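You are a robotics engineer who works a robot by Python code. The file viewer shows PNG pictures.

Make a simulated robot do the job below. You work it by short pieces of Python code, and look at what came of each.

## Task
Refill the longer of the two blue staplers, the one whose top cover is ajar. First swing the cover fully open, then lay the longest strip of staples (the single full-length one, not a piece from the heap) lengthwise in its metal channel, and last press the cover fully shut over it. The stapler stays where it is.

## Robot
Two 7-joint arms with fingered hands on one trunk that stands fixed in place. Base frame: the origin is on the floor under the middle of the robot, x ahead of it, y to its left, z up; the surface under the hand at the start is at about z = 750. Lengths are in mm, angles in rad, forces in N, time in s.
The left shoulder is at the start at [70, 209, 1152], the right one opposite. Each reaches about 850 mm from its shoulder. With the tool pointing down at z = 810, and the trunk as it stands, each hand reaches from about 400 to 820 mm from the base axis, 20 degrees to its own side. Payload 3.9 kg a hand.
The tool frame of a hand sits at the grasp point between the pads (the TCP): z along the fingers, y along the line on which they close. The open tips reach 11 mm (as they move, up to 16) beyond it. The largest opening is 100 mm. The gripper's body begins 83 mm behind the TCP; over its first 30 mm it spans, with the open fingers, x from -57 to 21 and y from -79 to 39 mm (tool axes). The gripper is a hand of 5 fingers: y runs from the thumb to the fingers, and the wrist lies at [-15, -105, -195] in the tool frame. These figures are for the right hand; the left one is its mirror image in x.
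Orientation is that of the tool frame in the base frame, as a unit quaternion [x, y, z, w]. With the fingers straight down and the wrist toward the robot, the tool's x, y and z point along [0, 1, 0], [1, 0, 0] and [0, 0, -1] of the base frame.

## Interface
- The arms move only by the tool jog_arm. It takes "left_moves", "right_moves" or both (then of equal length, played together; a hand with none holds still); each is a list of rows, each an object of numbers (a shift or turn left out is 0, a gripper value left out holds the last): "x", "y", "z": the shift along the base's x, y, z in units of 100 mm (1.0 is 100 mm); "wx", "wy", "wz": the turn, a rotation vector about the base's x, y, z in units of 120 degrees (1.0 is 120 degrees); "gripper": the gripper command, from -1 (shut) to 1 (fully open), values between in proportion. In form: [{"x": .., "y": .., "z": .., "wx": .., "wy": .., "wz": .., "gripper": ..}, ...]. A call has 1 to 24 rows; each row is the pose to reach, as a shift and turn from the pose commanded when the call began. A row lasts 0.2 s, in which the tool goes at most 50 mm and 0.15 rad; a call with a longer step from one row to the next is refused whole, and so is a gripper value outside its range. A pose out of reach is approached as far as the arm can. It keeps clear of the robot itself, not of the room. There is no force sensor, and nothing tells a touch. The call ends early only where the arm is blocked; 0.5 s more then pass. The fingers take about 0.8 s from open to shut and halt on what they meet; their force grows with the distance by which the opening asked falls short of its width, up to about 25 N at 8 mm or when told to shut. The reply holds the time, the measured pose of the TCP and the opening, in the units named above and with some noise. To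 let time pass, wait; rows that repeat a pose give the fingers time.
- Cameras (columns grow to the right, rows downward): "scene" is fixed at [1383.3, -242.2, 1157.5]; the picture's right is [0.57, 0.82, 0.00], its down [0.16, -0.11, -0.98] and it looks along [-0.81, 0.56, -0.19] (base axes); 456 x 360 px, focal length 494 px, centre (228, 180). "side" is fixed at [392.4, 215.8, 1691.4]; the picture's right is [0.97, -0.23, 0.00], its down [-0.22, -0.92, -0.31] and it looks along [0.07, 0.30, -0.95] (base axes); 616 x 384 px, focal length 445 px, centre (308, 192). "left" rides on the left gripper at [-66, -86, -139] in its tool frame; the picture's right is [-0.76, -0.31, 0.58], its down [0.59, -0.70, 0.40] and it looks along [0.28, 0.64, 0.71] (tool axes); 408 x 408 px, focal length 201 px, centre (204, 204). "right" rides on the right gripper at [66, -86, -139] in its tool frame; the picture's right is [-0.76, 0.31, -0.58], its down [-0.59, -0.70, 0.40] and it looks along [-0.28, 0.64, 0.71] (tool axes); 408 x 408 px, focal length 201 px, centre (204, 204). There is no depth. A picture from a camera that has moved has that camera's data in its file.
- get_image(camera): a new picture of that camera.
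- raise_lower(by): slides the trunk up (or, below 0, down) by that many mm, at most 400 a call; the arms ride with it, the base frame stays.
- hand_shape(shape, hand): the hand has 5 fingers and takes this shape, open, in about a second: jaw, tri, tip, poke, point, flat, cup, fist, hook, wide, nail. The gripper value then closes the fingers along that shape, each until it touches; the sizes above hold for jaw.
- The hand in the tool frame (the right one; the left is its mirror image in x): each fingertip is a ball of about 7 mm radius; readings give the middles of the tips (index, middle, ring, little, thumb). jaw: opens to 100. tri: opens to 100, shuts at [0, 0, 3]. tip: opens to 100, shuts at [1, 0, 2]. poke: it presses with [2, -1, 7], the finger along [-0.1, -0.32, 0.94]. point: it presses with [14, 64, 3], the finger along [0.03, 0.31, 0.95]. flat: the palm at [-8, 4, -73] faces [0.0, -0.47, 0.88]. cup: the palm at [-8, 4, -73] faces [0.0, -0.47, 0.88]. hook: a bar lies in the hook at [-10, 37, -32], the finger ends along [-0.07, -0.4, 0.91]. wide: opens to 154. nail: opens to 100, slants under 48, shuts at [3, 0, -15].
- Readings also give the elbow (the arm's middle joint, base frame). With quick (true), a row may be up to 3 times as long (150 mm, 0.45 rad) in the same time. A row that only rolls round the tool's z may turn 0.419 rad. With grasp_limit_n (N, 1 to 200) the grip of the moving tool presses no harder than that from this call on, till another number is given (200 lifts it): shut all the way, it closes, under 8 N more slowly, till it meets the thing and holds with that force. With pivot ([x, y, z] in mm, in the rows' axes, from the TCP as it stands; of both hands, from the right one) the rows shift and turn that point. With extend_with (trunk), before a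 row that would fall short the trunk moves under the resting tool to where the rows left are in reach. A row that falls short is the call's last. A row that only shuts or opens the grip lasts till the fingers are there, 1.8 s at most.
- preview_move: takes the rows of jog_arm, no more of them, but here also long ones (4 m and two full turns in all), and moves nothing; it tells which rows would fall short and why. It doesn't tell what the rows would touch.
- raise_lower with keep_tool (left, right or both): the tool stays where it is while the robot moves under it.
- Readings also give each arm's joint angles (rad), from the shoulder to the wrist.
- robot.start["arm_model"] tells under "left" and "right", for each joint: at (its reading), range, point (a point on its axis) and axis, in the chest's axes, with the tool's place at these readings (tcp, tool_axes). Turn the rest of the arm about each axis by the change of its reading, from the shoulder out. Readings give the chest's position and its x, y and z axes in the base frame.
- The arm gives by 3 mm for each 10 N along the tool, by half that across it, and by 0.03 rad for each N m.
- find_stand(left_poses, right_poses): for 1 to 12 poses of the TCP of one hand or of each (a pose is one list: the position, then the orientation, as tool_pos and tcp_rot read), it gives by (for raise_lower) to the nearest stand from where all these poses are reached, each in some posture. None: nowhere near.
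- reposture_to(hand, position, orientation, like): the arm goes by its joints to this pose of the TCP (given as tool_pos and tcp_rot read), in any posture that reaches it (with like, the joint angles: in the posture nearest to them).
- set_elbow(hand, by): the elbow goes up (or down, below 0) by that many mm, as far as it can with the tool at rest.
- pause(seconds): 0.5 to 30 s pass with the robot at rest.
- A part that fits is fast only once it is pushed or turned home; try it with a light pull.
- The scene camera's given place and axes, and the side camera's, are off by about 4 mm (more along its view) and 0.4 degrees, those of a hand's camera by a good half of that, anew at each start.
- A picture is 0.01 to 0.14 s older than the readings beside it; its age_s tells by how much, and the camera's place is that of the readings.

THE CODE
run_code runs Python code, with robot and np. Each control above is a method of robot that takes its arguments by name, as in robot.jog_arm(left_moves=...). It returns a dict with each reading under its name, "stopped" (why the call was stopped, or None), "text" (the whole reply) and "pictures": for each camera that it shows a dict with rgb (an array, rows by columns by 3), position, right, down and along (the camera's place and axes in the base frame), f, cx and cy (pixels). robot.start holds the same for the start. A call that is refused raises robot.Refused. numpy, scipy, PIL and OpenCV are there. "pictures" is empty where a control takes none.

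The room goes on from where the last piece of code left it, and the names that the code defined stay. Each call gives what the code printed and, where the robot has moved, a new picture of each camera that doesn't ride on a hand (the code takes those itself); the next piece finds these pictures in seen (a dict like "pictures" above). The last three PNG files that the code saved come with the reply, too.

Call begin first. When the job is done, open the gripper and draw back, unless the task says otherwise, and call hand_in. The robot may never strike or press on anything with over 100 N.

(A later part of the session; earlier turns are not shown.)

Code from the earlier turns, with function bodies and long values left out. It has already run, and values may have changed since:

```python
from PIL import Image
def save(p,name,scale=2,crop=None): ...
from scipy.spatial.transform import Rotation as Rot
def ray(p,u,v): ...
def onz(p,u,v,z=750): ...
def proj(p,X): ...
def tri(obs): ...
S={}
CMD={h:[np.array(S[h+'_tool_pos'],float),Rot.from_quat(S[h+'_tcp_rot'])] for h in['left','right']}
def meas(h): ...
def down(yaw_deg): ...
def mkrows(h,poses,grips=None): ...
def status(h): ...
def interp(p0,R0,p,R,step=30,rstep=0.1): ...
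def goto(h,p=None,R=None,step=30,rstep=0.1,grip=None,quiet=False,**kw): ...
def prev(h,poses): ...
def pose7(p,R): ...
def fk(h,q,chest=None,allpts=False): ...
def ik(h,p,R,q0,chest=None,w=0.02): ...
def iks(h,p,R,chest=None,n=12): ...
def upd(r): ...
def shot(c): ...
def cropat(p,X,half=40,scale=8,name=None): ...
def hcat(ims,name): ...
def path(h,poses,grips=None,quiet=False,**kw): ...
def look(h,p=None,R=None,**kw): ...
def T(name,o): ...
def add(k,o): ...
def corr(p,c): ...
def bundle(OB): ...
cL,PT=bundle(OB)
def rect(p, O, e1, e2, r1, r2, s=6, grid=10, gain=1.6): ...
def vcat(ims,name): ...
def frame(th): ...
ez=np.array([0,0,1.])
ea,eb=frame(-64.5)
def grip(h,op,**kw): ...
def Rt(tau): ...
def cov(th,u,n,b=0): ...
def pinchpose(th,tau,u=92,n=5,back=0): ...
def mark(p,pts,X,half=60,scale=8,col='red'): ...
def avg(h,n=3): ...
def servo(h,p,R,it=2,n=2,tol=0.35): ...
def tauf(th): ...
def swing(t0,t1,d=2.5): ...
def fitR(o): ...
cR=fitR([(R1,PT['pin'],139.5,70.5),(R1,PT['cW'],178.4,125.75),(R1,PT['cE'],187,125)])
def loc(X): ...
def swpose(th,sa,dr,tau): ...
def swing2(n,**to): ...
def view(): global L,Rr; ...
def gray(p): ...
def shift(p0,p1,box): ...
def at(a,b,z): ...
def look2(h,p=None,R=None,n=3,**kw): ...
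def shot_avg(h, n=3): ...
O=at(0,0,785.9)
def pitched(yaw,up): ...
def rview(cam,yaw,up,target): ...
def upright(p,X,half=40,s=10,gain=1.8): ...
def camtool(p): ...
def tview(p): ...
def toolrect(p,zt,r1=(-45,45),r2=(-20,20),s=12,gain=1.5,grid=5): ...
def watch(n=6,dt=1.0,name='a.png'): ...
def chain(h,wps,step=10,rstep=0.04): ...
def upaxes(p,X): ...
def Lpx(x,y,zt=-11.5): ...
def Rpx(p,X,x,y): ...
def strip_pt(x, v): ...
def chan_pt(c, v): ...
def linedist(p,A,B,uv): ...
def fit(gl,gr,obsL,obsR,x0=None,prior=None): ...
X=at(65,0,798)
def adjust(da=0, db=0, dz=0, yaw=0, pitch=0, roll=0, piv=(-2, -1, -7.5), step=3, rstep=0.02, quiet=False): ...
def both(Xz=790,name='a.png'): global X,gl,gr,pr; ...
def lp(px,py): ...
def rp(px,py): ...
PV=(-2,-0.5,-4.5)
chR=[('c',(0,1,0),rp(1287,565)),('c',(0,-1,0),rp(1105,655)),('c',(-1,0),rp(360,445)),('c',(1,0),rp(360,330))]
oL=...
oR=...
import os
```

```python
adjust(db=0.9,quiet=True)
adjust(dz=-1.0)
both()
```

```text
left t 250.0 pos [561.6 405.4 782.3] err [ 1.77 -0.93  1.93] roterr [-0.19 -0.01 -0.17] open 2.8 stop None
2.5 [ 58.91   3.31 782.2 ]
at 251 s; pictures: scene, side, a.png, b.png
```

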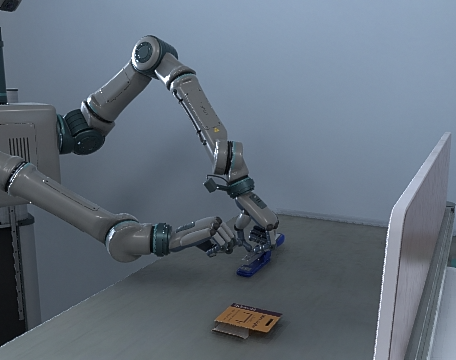

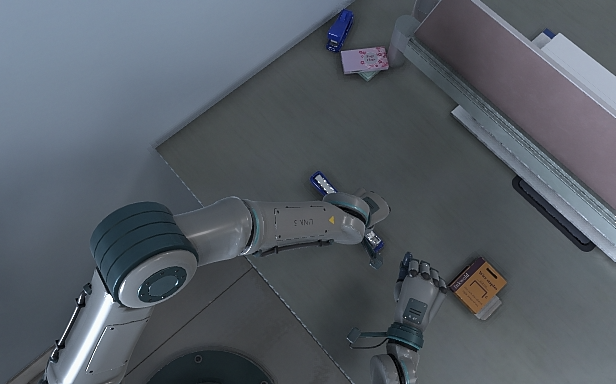

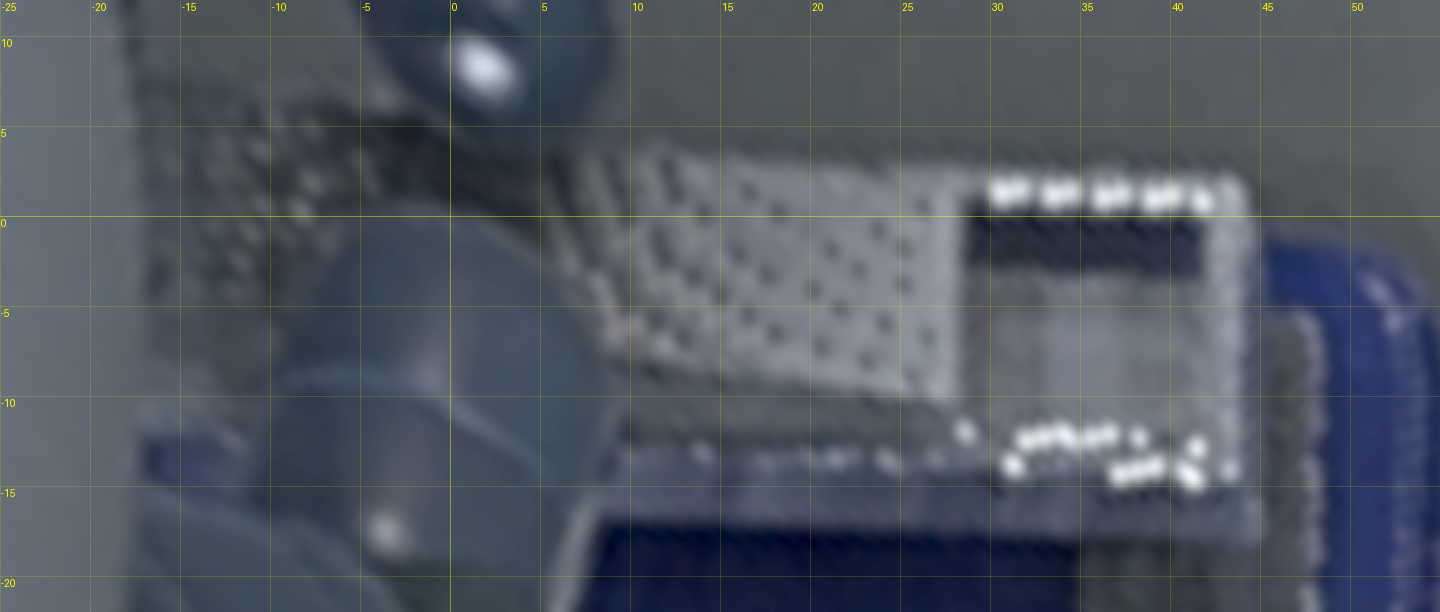

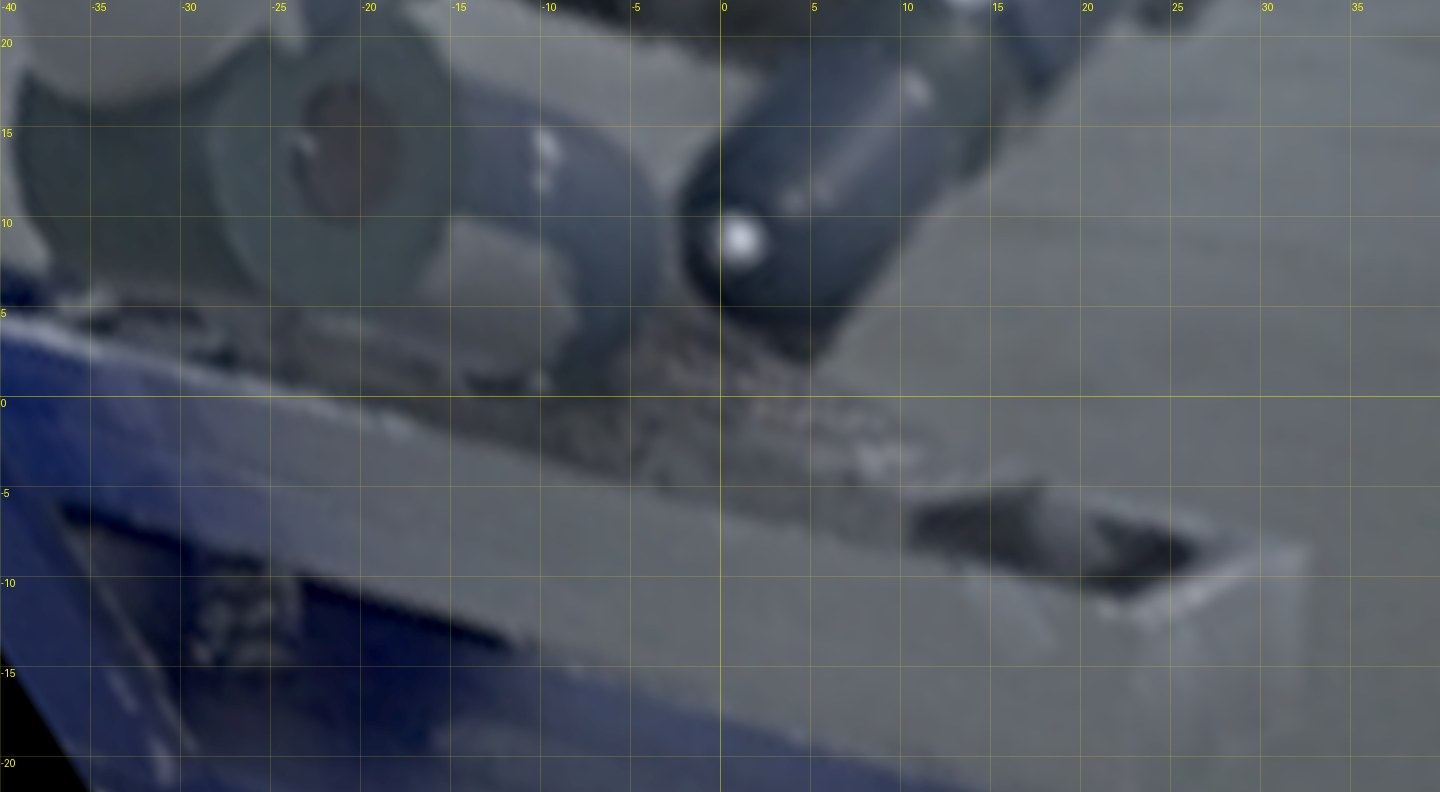

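```python
adjust(db=-0.8,roll=6,piv=PV)
both()
```

```text
left t 252.2 pos [561.3 404.7 782. ] err [ 1.77 -1.49  1.65] roterr [-0.06  0.25 -0.23] open 1.4 stop None
1.4 [ 59.24   2.6  781.9 ]
at 253 s; pictures: scene, side, a.png, b.png
```

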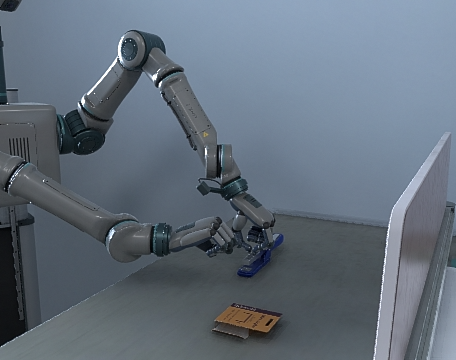

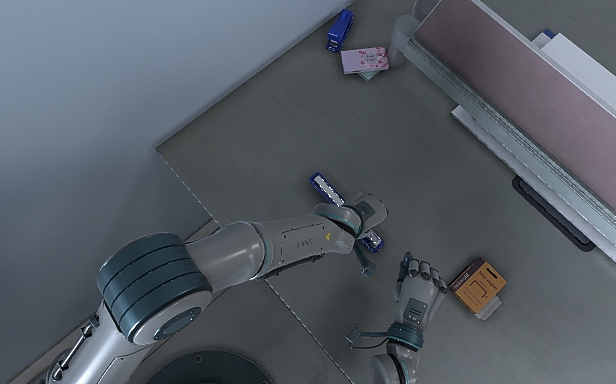

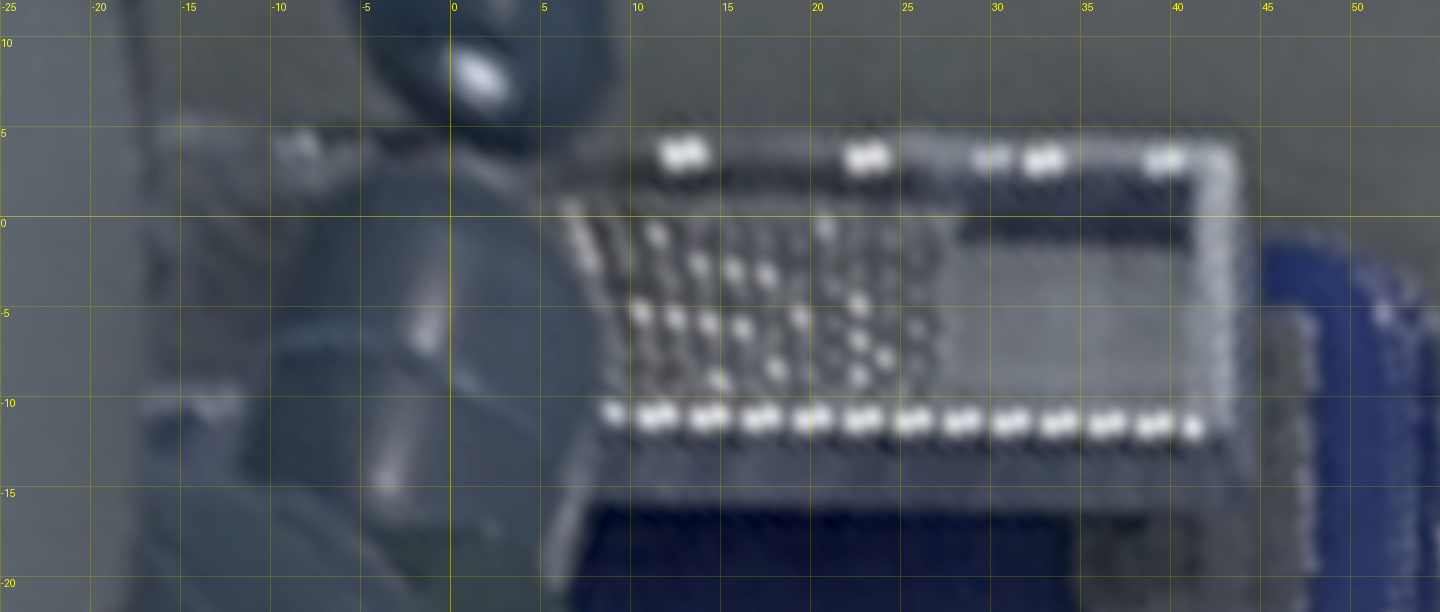

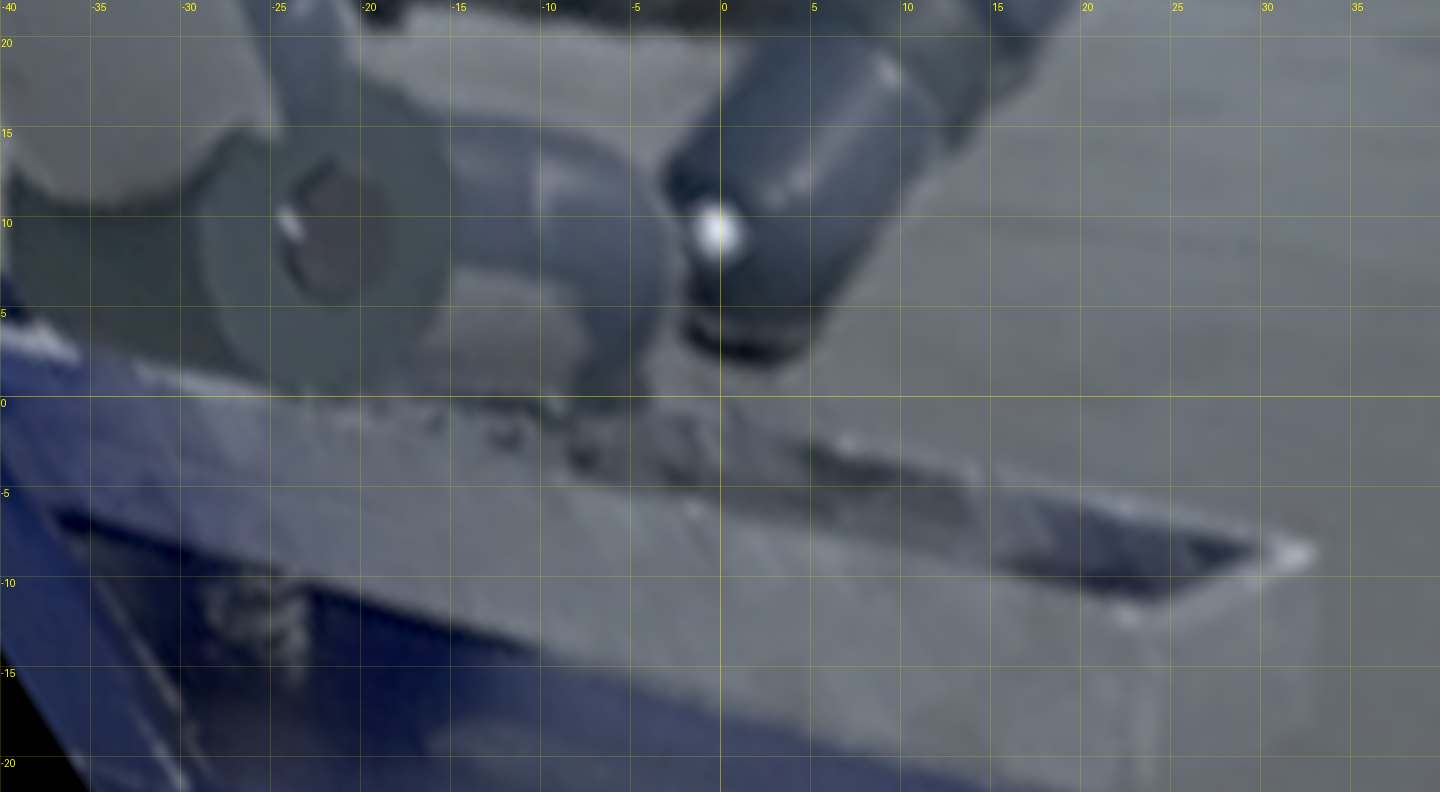

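```python
p0,R0=CMD['left']
path('left',[(p0+[0,0,1],R0),(p0+[0,0,2],R0),(p0+[0,0,3],R0)],[-0.75]*3)
goto('left',p0+[0,0,35],step=8)
goto('left',at(20,50,825),down(25.5),quiet=True)
D3=look2('left',at(25,80,815),n=1)
D4=look2('left',at(5,20,815),n=1)
gr=shot('right');pr=corr(gr,cR)
vcat([rect(corr(c,cL),O,ea,eb,(-15,115),(-18,22),11,gain=1.3) for c in(D3,D4)],'a.png')
e1,e2=upaxes(pr,X);rect(pr,X,e1,e2,(-60,50),(-45,25),13,grid=0,gain=1.4).save('b.png')
```

```text
left t 253.6 pos [561.2 405.3 785. ] err [ 1.67 -0.89  1.65] roterr [-0.06  0.25 -0.23] open 11.8 stop None
left t 254.8 pos [560.8 404.  817.3] err [ 1.27 -2.19  1.95] roterr [-0.06  0.25 -0.23] open 11.9 stop None
left t 256.8 pos [616.5 468.5 815.6] err [ 0.18 -0.52  0.6 ] roterr [-0.13  0.22  0.08] open 11.9 stop None
left t 258.4 pos [555.3 460.1 816. ] err [ 1.75 -1.14  1.  ] roterr [-0.04  0.16  0.08] open 11.9 stop None
at 259 s; pictures: scene, side, a.png, b.png
```

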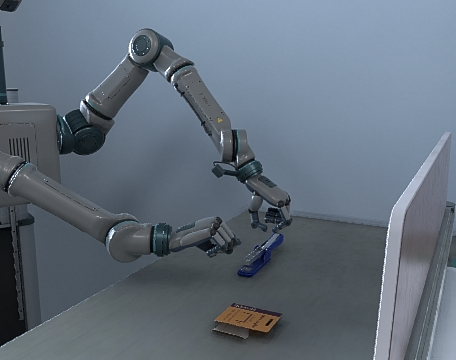

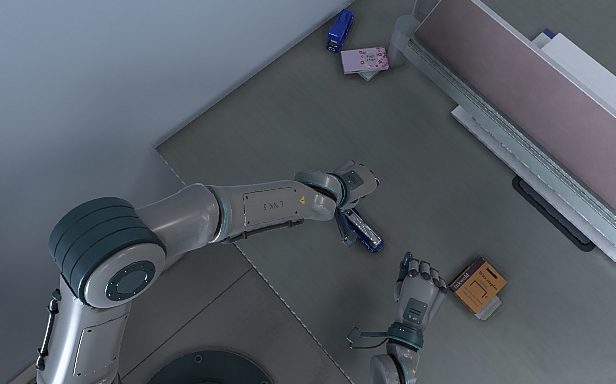

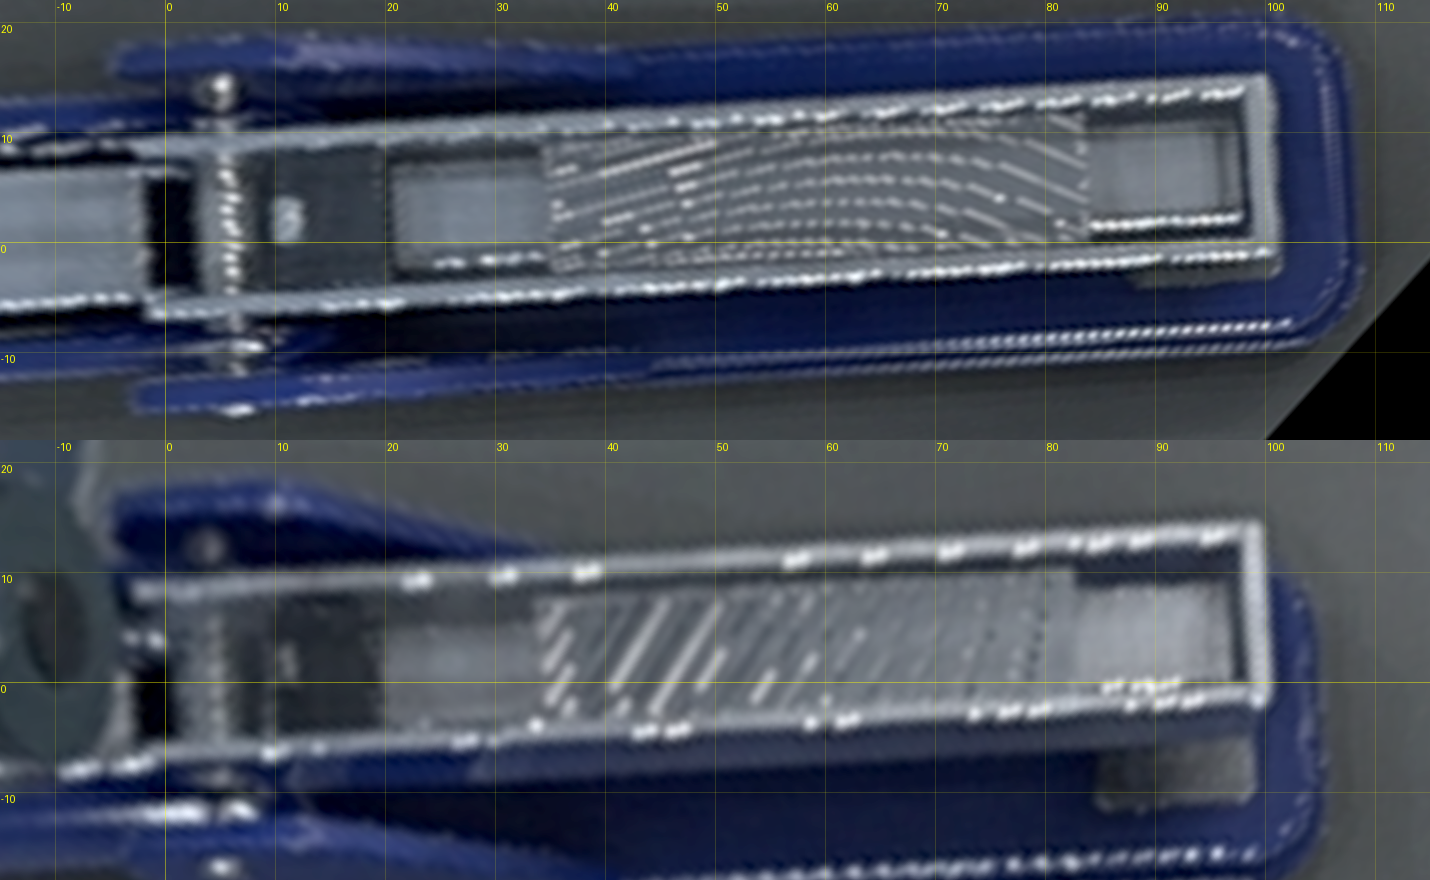

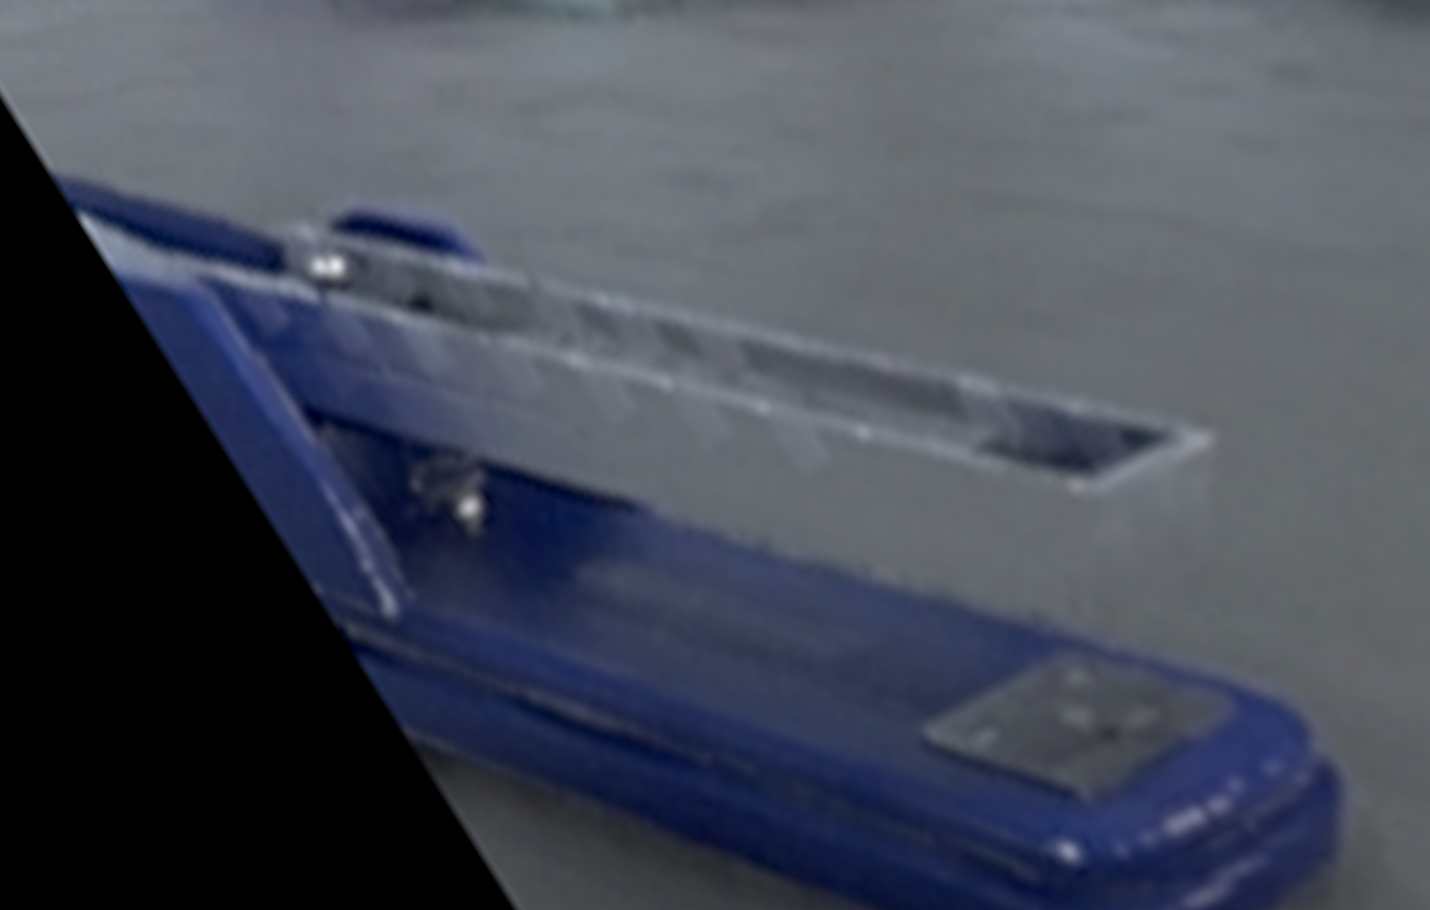

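```python
Hn=at(3.5,1.55,780.2);ea_o,eb_o=ea.copy(),eb.copy()
ea,eb=frame(-61.5);H=Hn;H0=H.copy();H0[2]=750;YAW=28.5
def Rt(tau): return Rot.from_rotvec(-eb*np.radians(tau))*down(YAW)
goto('left',at(-60,0,860),Rt(0),quiet=True)
upd(robot.hand_shape(shape='tip',hand='left'));grip('left',50,grasp_limit_n=4)
E1=look2('left',at(-135,-40,815),n=1)
E2=look2('left',at(-135,60,830),n=1)
vcat([rect(corr(E1,cL),H0-14*eb,ea,ez,(-120,30),(0,60),9,gain=2)]+[rect(corr(c,cL),at(0,0,782),ea,eb,(-120,30),(-22,22),9,gain=2) for c in(E1,E2)],'a.png')
for c in(E1,E2):print(loc(c['position']))
```

```text
open 51.7 [[-0.5, 32.2, 4.1], [9.5, -12.0, -32.9], [23.8, -17.1, -40.8], [33.0, -16.2, -48.1], [-0.3, -33.1, 3.0]]
left t 264.4 pos [439.1 552.8 817. ] err [ 2.42 -1.41  2.  ] roterr [ 0.1  -0.06 -0.25] open 52.4 stop None
left t 266.2 pos [526.7 600.5 830.4] err [ 2.13 -1.42  0.4 ] roterr [ 0.08  0.35 -0.19] open 52.4 stop None
[ -66.83 -124.67  956.5 ]
[-67.28 -25.32 970.  ]
at 267 s; pictures: scene, side, a.png
```

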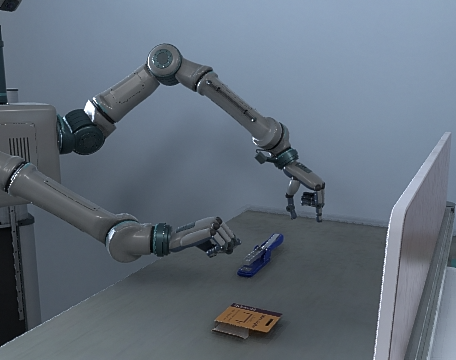

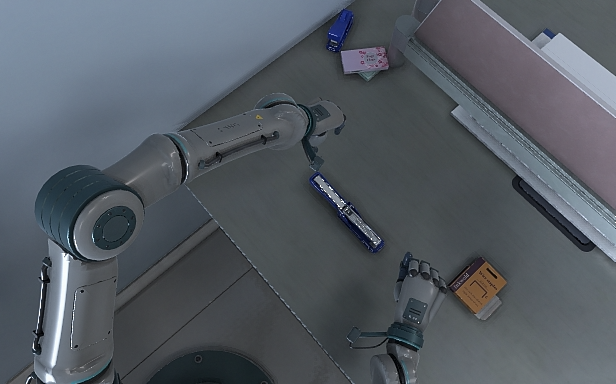

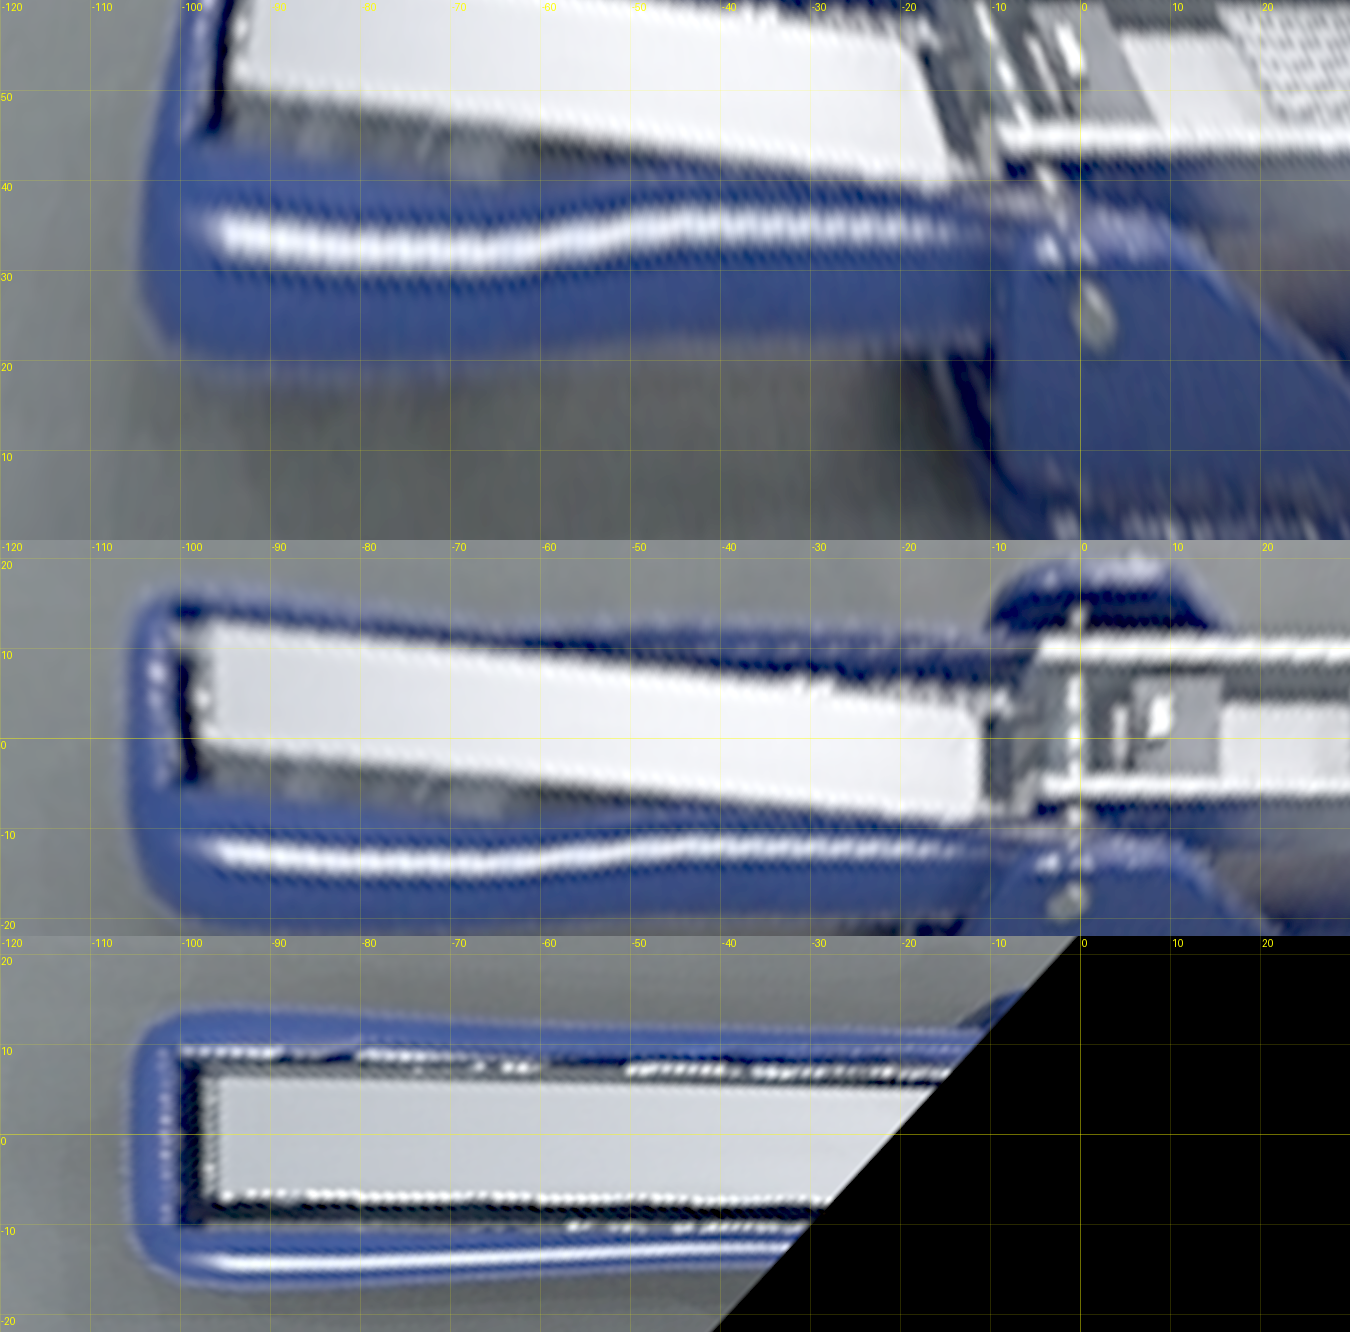

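```python
mid=np.array([0,-1.8,3.6])
def arc(phi,tau,r=90,b=-0.8,back=0,sa=0):
    R=Rt(tau);t=np.radians(phi)
    return H+ea*(r*np.cos(t)+sa)+ez*r*np.sin(t)+b*eb-R.apply(mid+[0,0,back]),R
def tau_c(phi): return float(np.interp(phi,[20,65,130,181],[-5,-8,30,32]))
goto('left',*arc(181.4,32,back=55))
prev('left',[arc(181.4,32)]+[arc(f,tau_c(f)) for f in range(175,10,-10)])
pp,RR_=arc(181.4,32)
goto('left',pp-[1.5,-0.8,1.5],RR_,step=10)
upd(robot.pause(seconds=0.5));L=shot('left');p_,R_=meas('left');print(loc(p_+R_.apply(mid)))
mark(corr(L,cL),[arc(181.4,0)[0]+Rt(0).apply(mid)+k*15*eb for k in(-1,1)],at(-60,0,778),70,7).save('a.png')
```

```text
left t 268.3 pos [480.9 561.4 828.8] err [ 1.52 -0.09  1.1 ] roterr [ 0.38  0.14 -0.14] open 52.4 stop None
every row is in reach
left fingertips at the last pose, as now bent (base frame): [[609.0, 393.0, 805.0], [567.0, 377.0, 842.0], [556.0, 387.0, 851.0], [553.0, 395.0, 859.0], [552.0, 362.0, 806.0]]
left t 269.8 pos [493.4 534.7 780. ] err [ 1.61 -1.98  0.45] roterr [ 0.05 -0.21 -0.16] open 52.4 stop None
[-89.17  -1.56 776.94]
crop (173, 163, 313, 303) scale 7
at 270 s; pictures: scene, side, a.png
```

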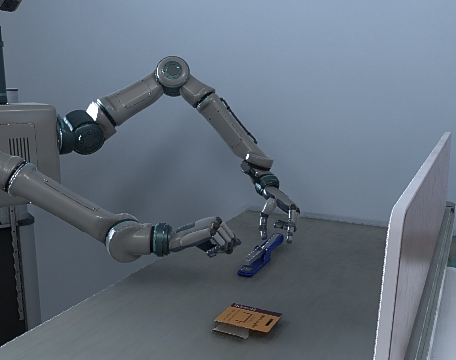

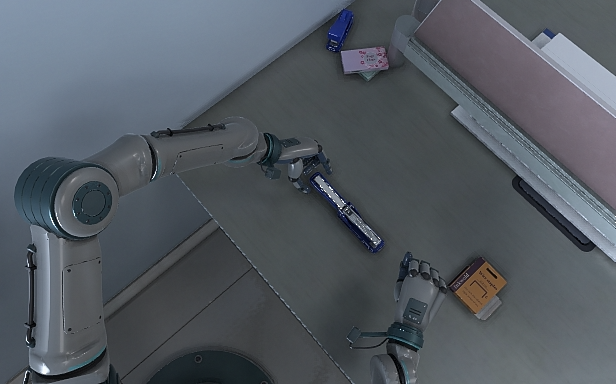

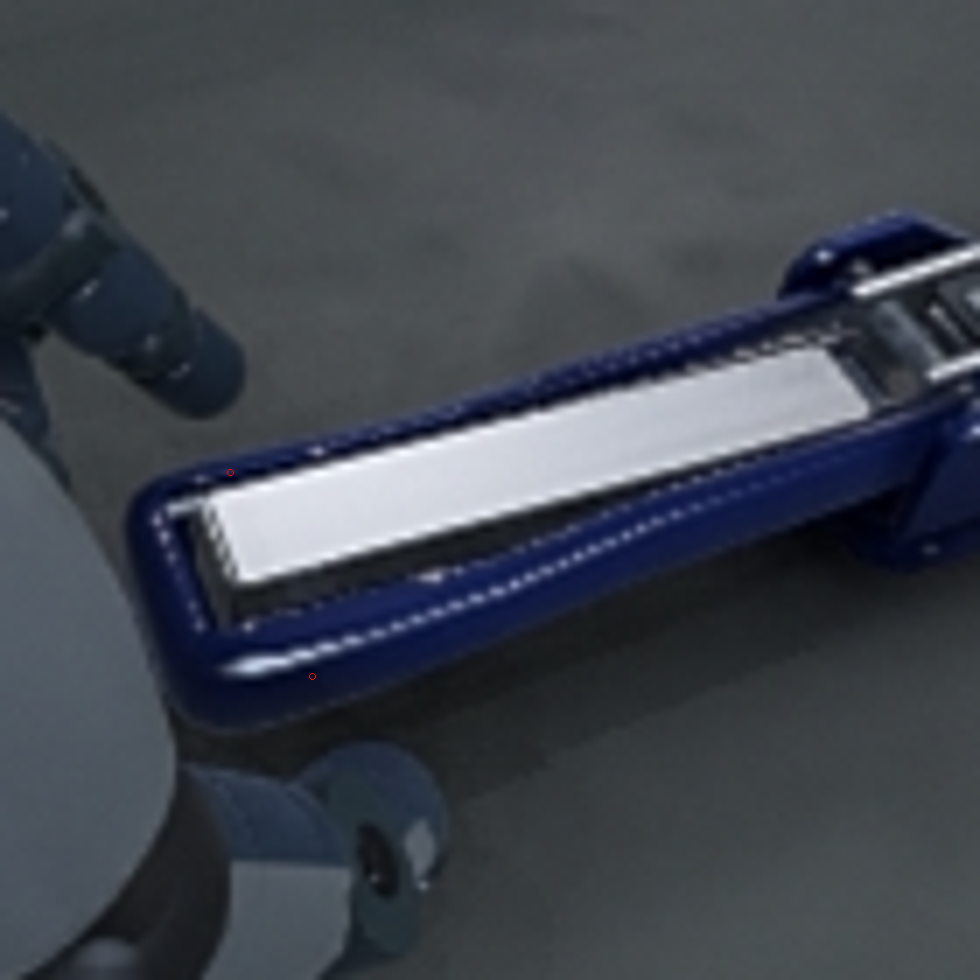

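```python
grip('left',40);grip('left',0,grasp_limit_n=5)
offc=CMD['left'][0]-arc(181.4,32)[0];print(offc)
cur=[181.4]
def r_c(phi): return 90-float(np.interp(phi,[30,60,120,150],[0.5,1.6,1.6,0]))
def close_to(phi,d=2.5):
    n=int(np.ceil(abs(phi-cur[0])/d));ps=[]
    for f in np.linspace(cur[0],phi,n+1)[1:]:
        p_,R_=arc(f,tau_c(f),r=r_c(f));ps.append((p_+offc,R_))
    path('left',ps);cur[0]=phi
    upd(robot.pause(seconds=0.5));L=shot('left');Rr=shot('right');p_,R_=meas('left');print('pinch',loc(p_+R_.apply(mid)),S['left_opening'],S['left_elbow'])
    pts=[H-17*eb,at(97.2,8.3,785.9),at(97.2,-8.3,785.9)]
    a=mark(corr(L,cL),pts,at(25,0,800),105,4);pr=corr(Rr,cR);Xc=at(50,0,810);e1,e2=upaxes(pr,Xc)
    hcat([a,rect(pr,Xc,e1,e2,(-70,70),(-70,70),6,grid=0,gain=1.4)],'a.png')
close_to(125)
```

```text
open 37.8 [[-1.5, 27.8, 4.2], [9.1, -11.9, -31.7], [23.9, -16.8, -41.2], [32.2, -16.1, -49.5], [0.7, -28.3, 3.1]]
open 25.5 [[0.2, 17.8, 3.8], [8.1, -16.4, -40.9], [23.2, -19.3, -49.0], [30.1, -17.0, -58.5], [0.3, -24.0, 2.5]]
[-1.5  0.8 -1.5]
left t 279.7 pos [512.6 501.2 856.7] err [ 2.02 -0.86  2.16] roterr [-0.19  0.02  0.11] open 25.1 stop None
pinch [-50.72  -0.28 853.3 ] 25.1 [171.2, 375.1, 1239.5]
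crop (178, 139, 388, 349) scale 4
at 280 s; pictures: scene, side, a.png
```

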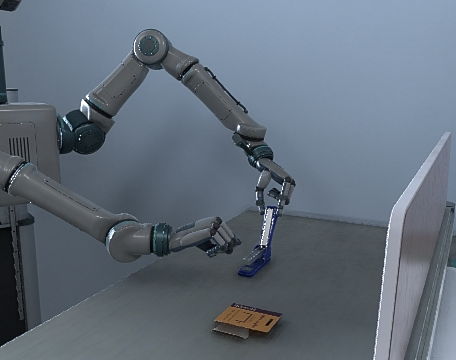

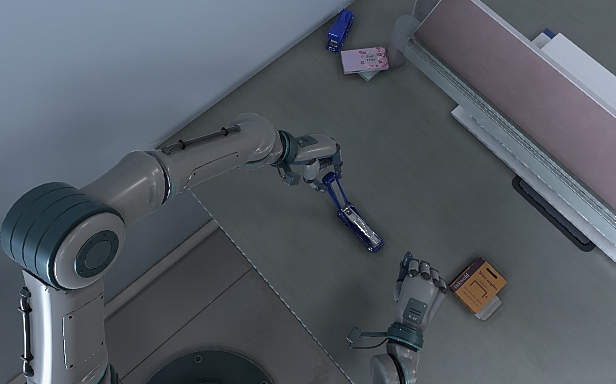

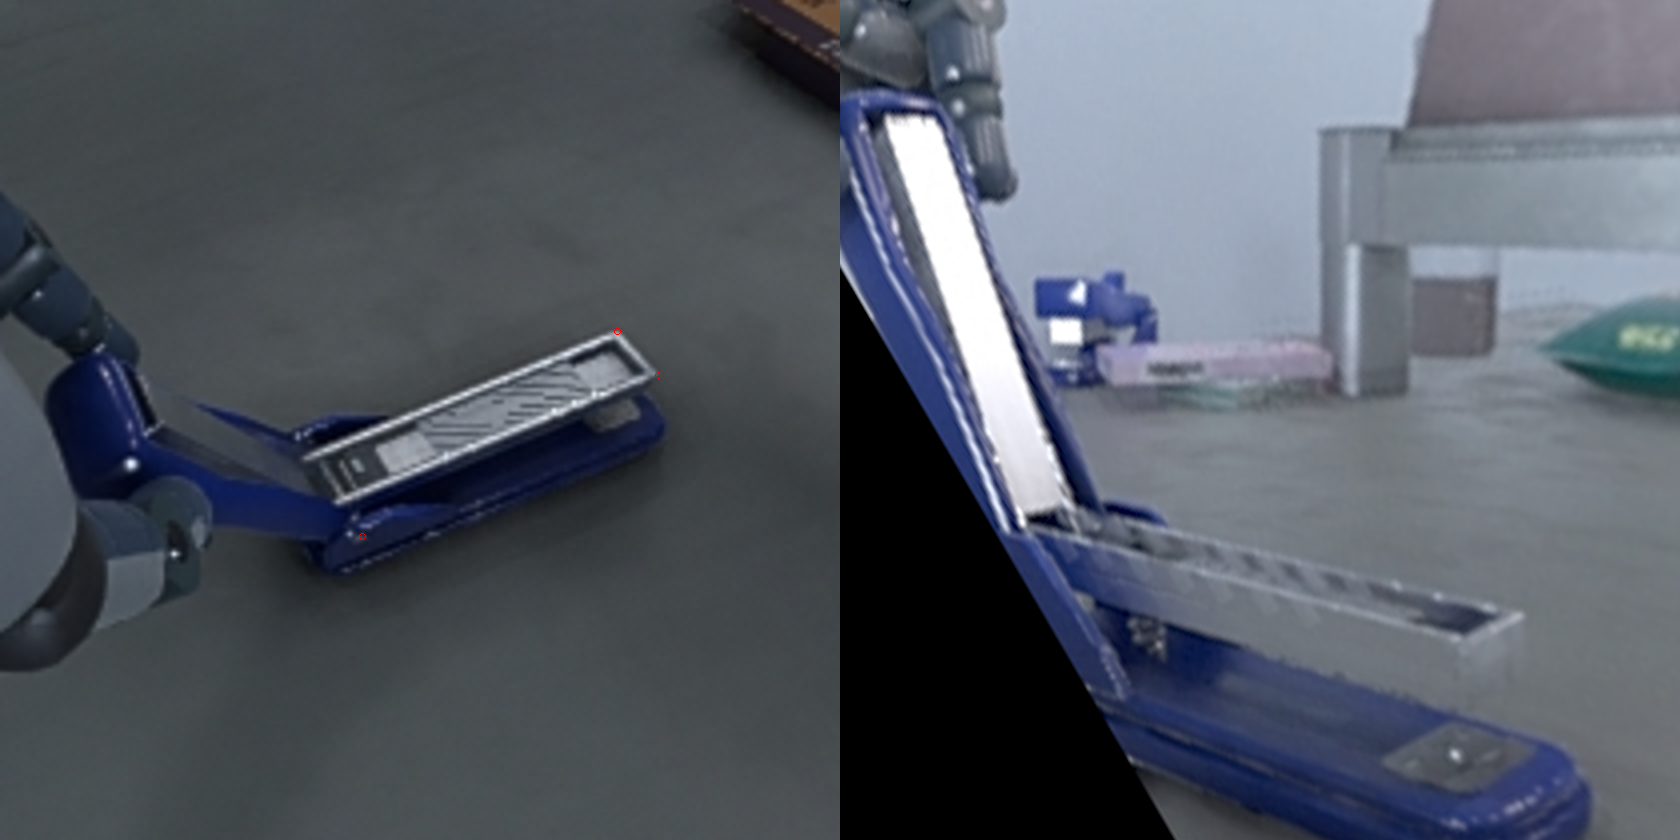

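```python
close_to(85)
```

```text
left t 283.9 pos [541.8 447.8 870.6] err [ 2.6  -1.56  0.24] roterr [0.2  0.24 0.  ] open 24.4 stop None
pinch [  8.75  -0.47 867.01] 24.5 [231.6, 240.6, 1263.0]
crop (151, 151, 361, 361) scale 4
at 284 s; pictures: scene, side, a.png
```

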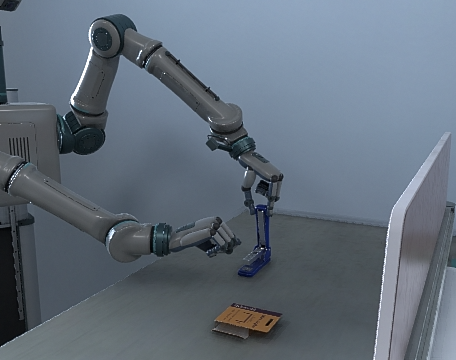

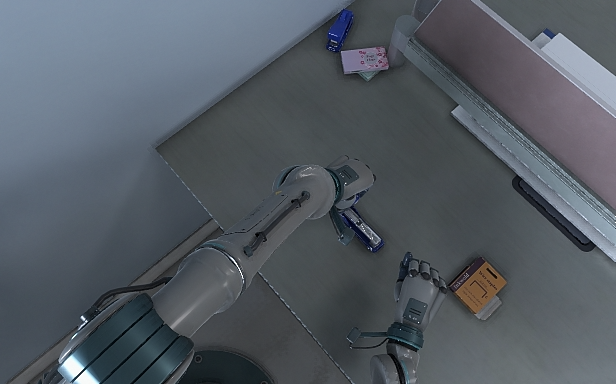

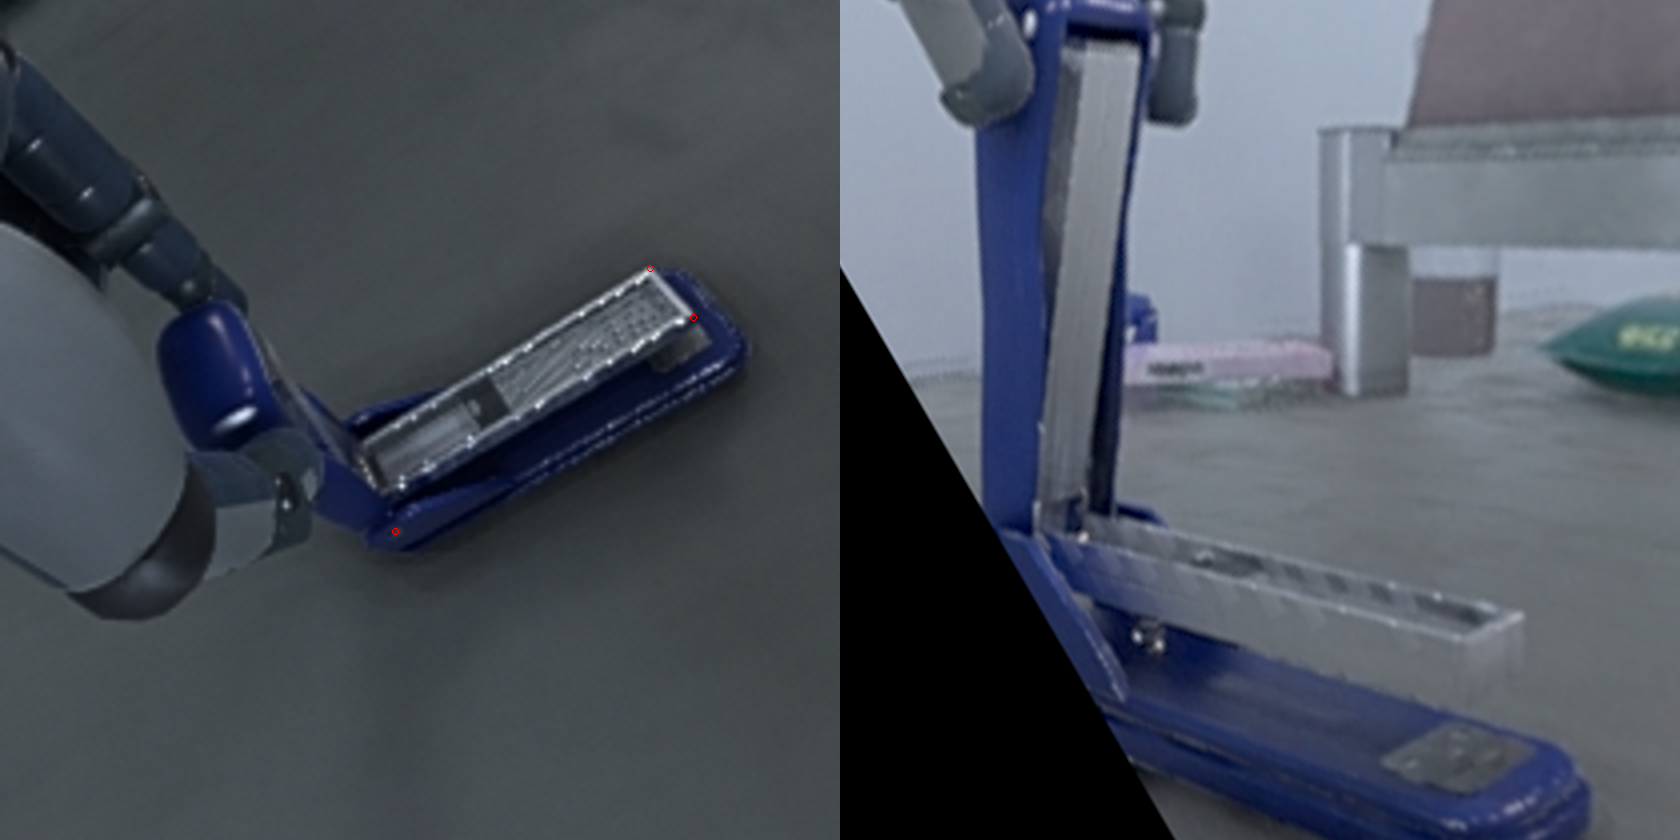

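```python
close_to(50)
```

```text
left t 287.6 pos [563.4 404.3 853.4] err [ 0.33 -1.1   3.13] roterr [ 0.2  -0.05 -0.06] open 24.4 stop None
pinch [ 56.75  -1.96 849.72] 24.5 [267.2, 155.7, 1232.4]
crop (115, 166, 325, 376) scale 4
at 288 s; pictures: scene, side, a.png
```

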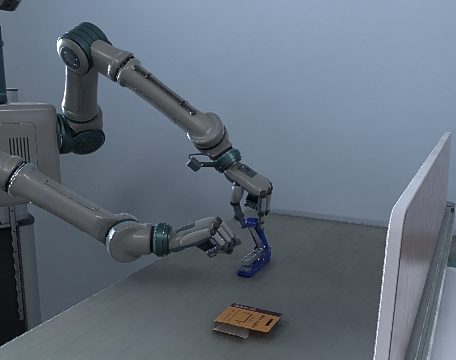

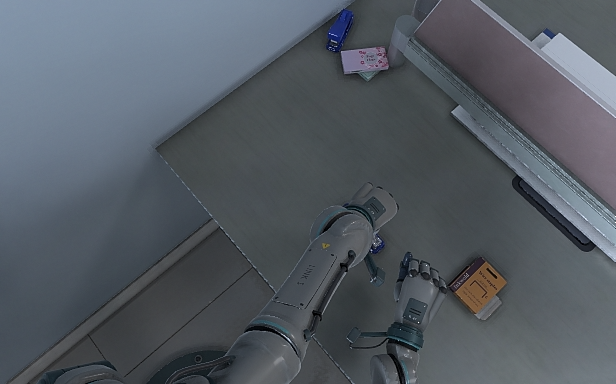

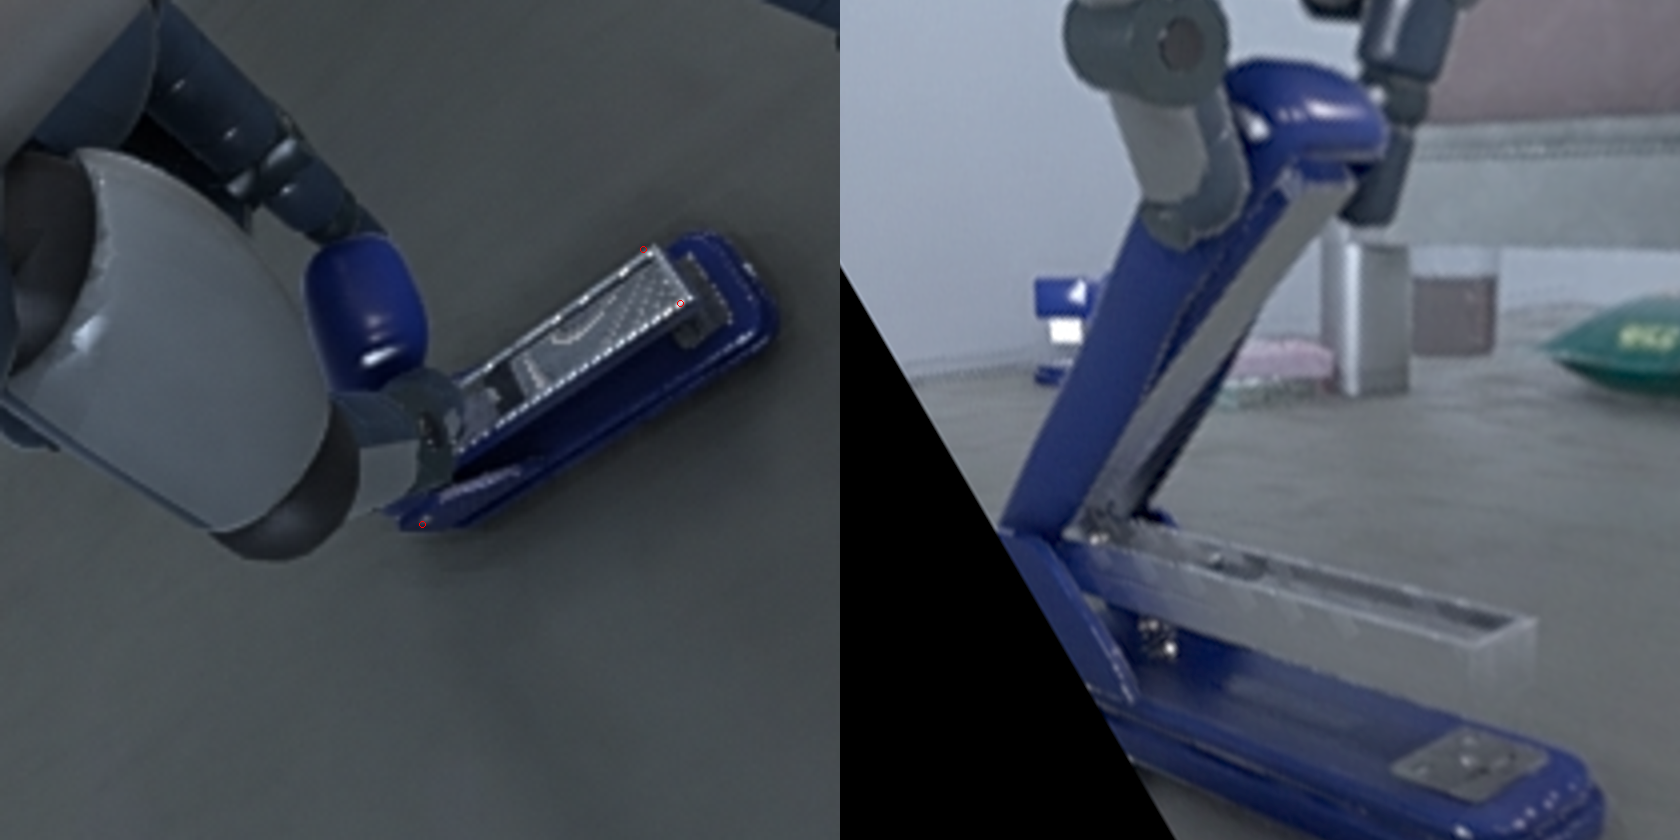

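```python
close_to(22)
```

```text
left t 290.7 pos [578.3 381.2 817.7] err [ 2.92 -1.52  1.89] roterr [ 0.01  0.47 -0.29] open 24.4 stop None
pinch [ 84.13   0.04 814.23] 24.4 [278.0, 157.3, 1217.7]
crop (75, 175, 285, 385) scale 4
at 291 s; pictures: scene, side, a.png
```

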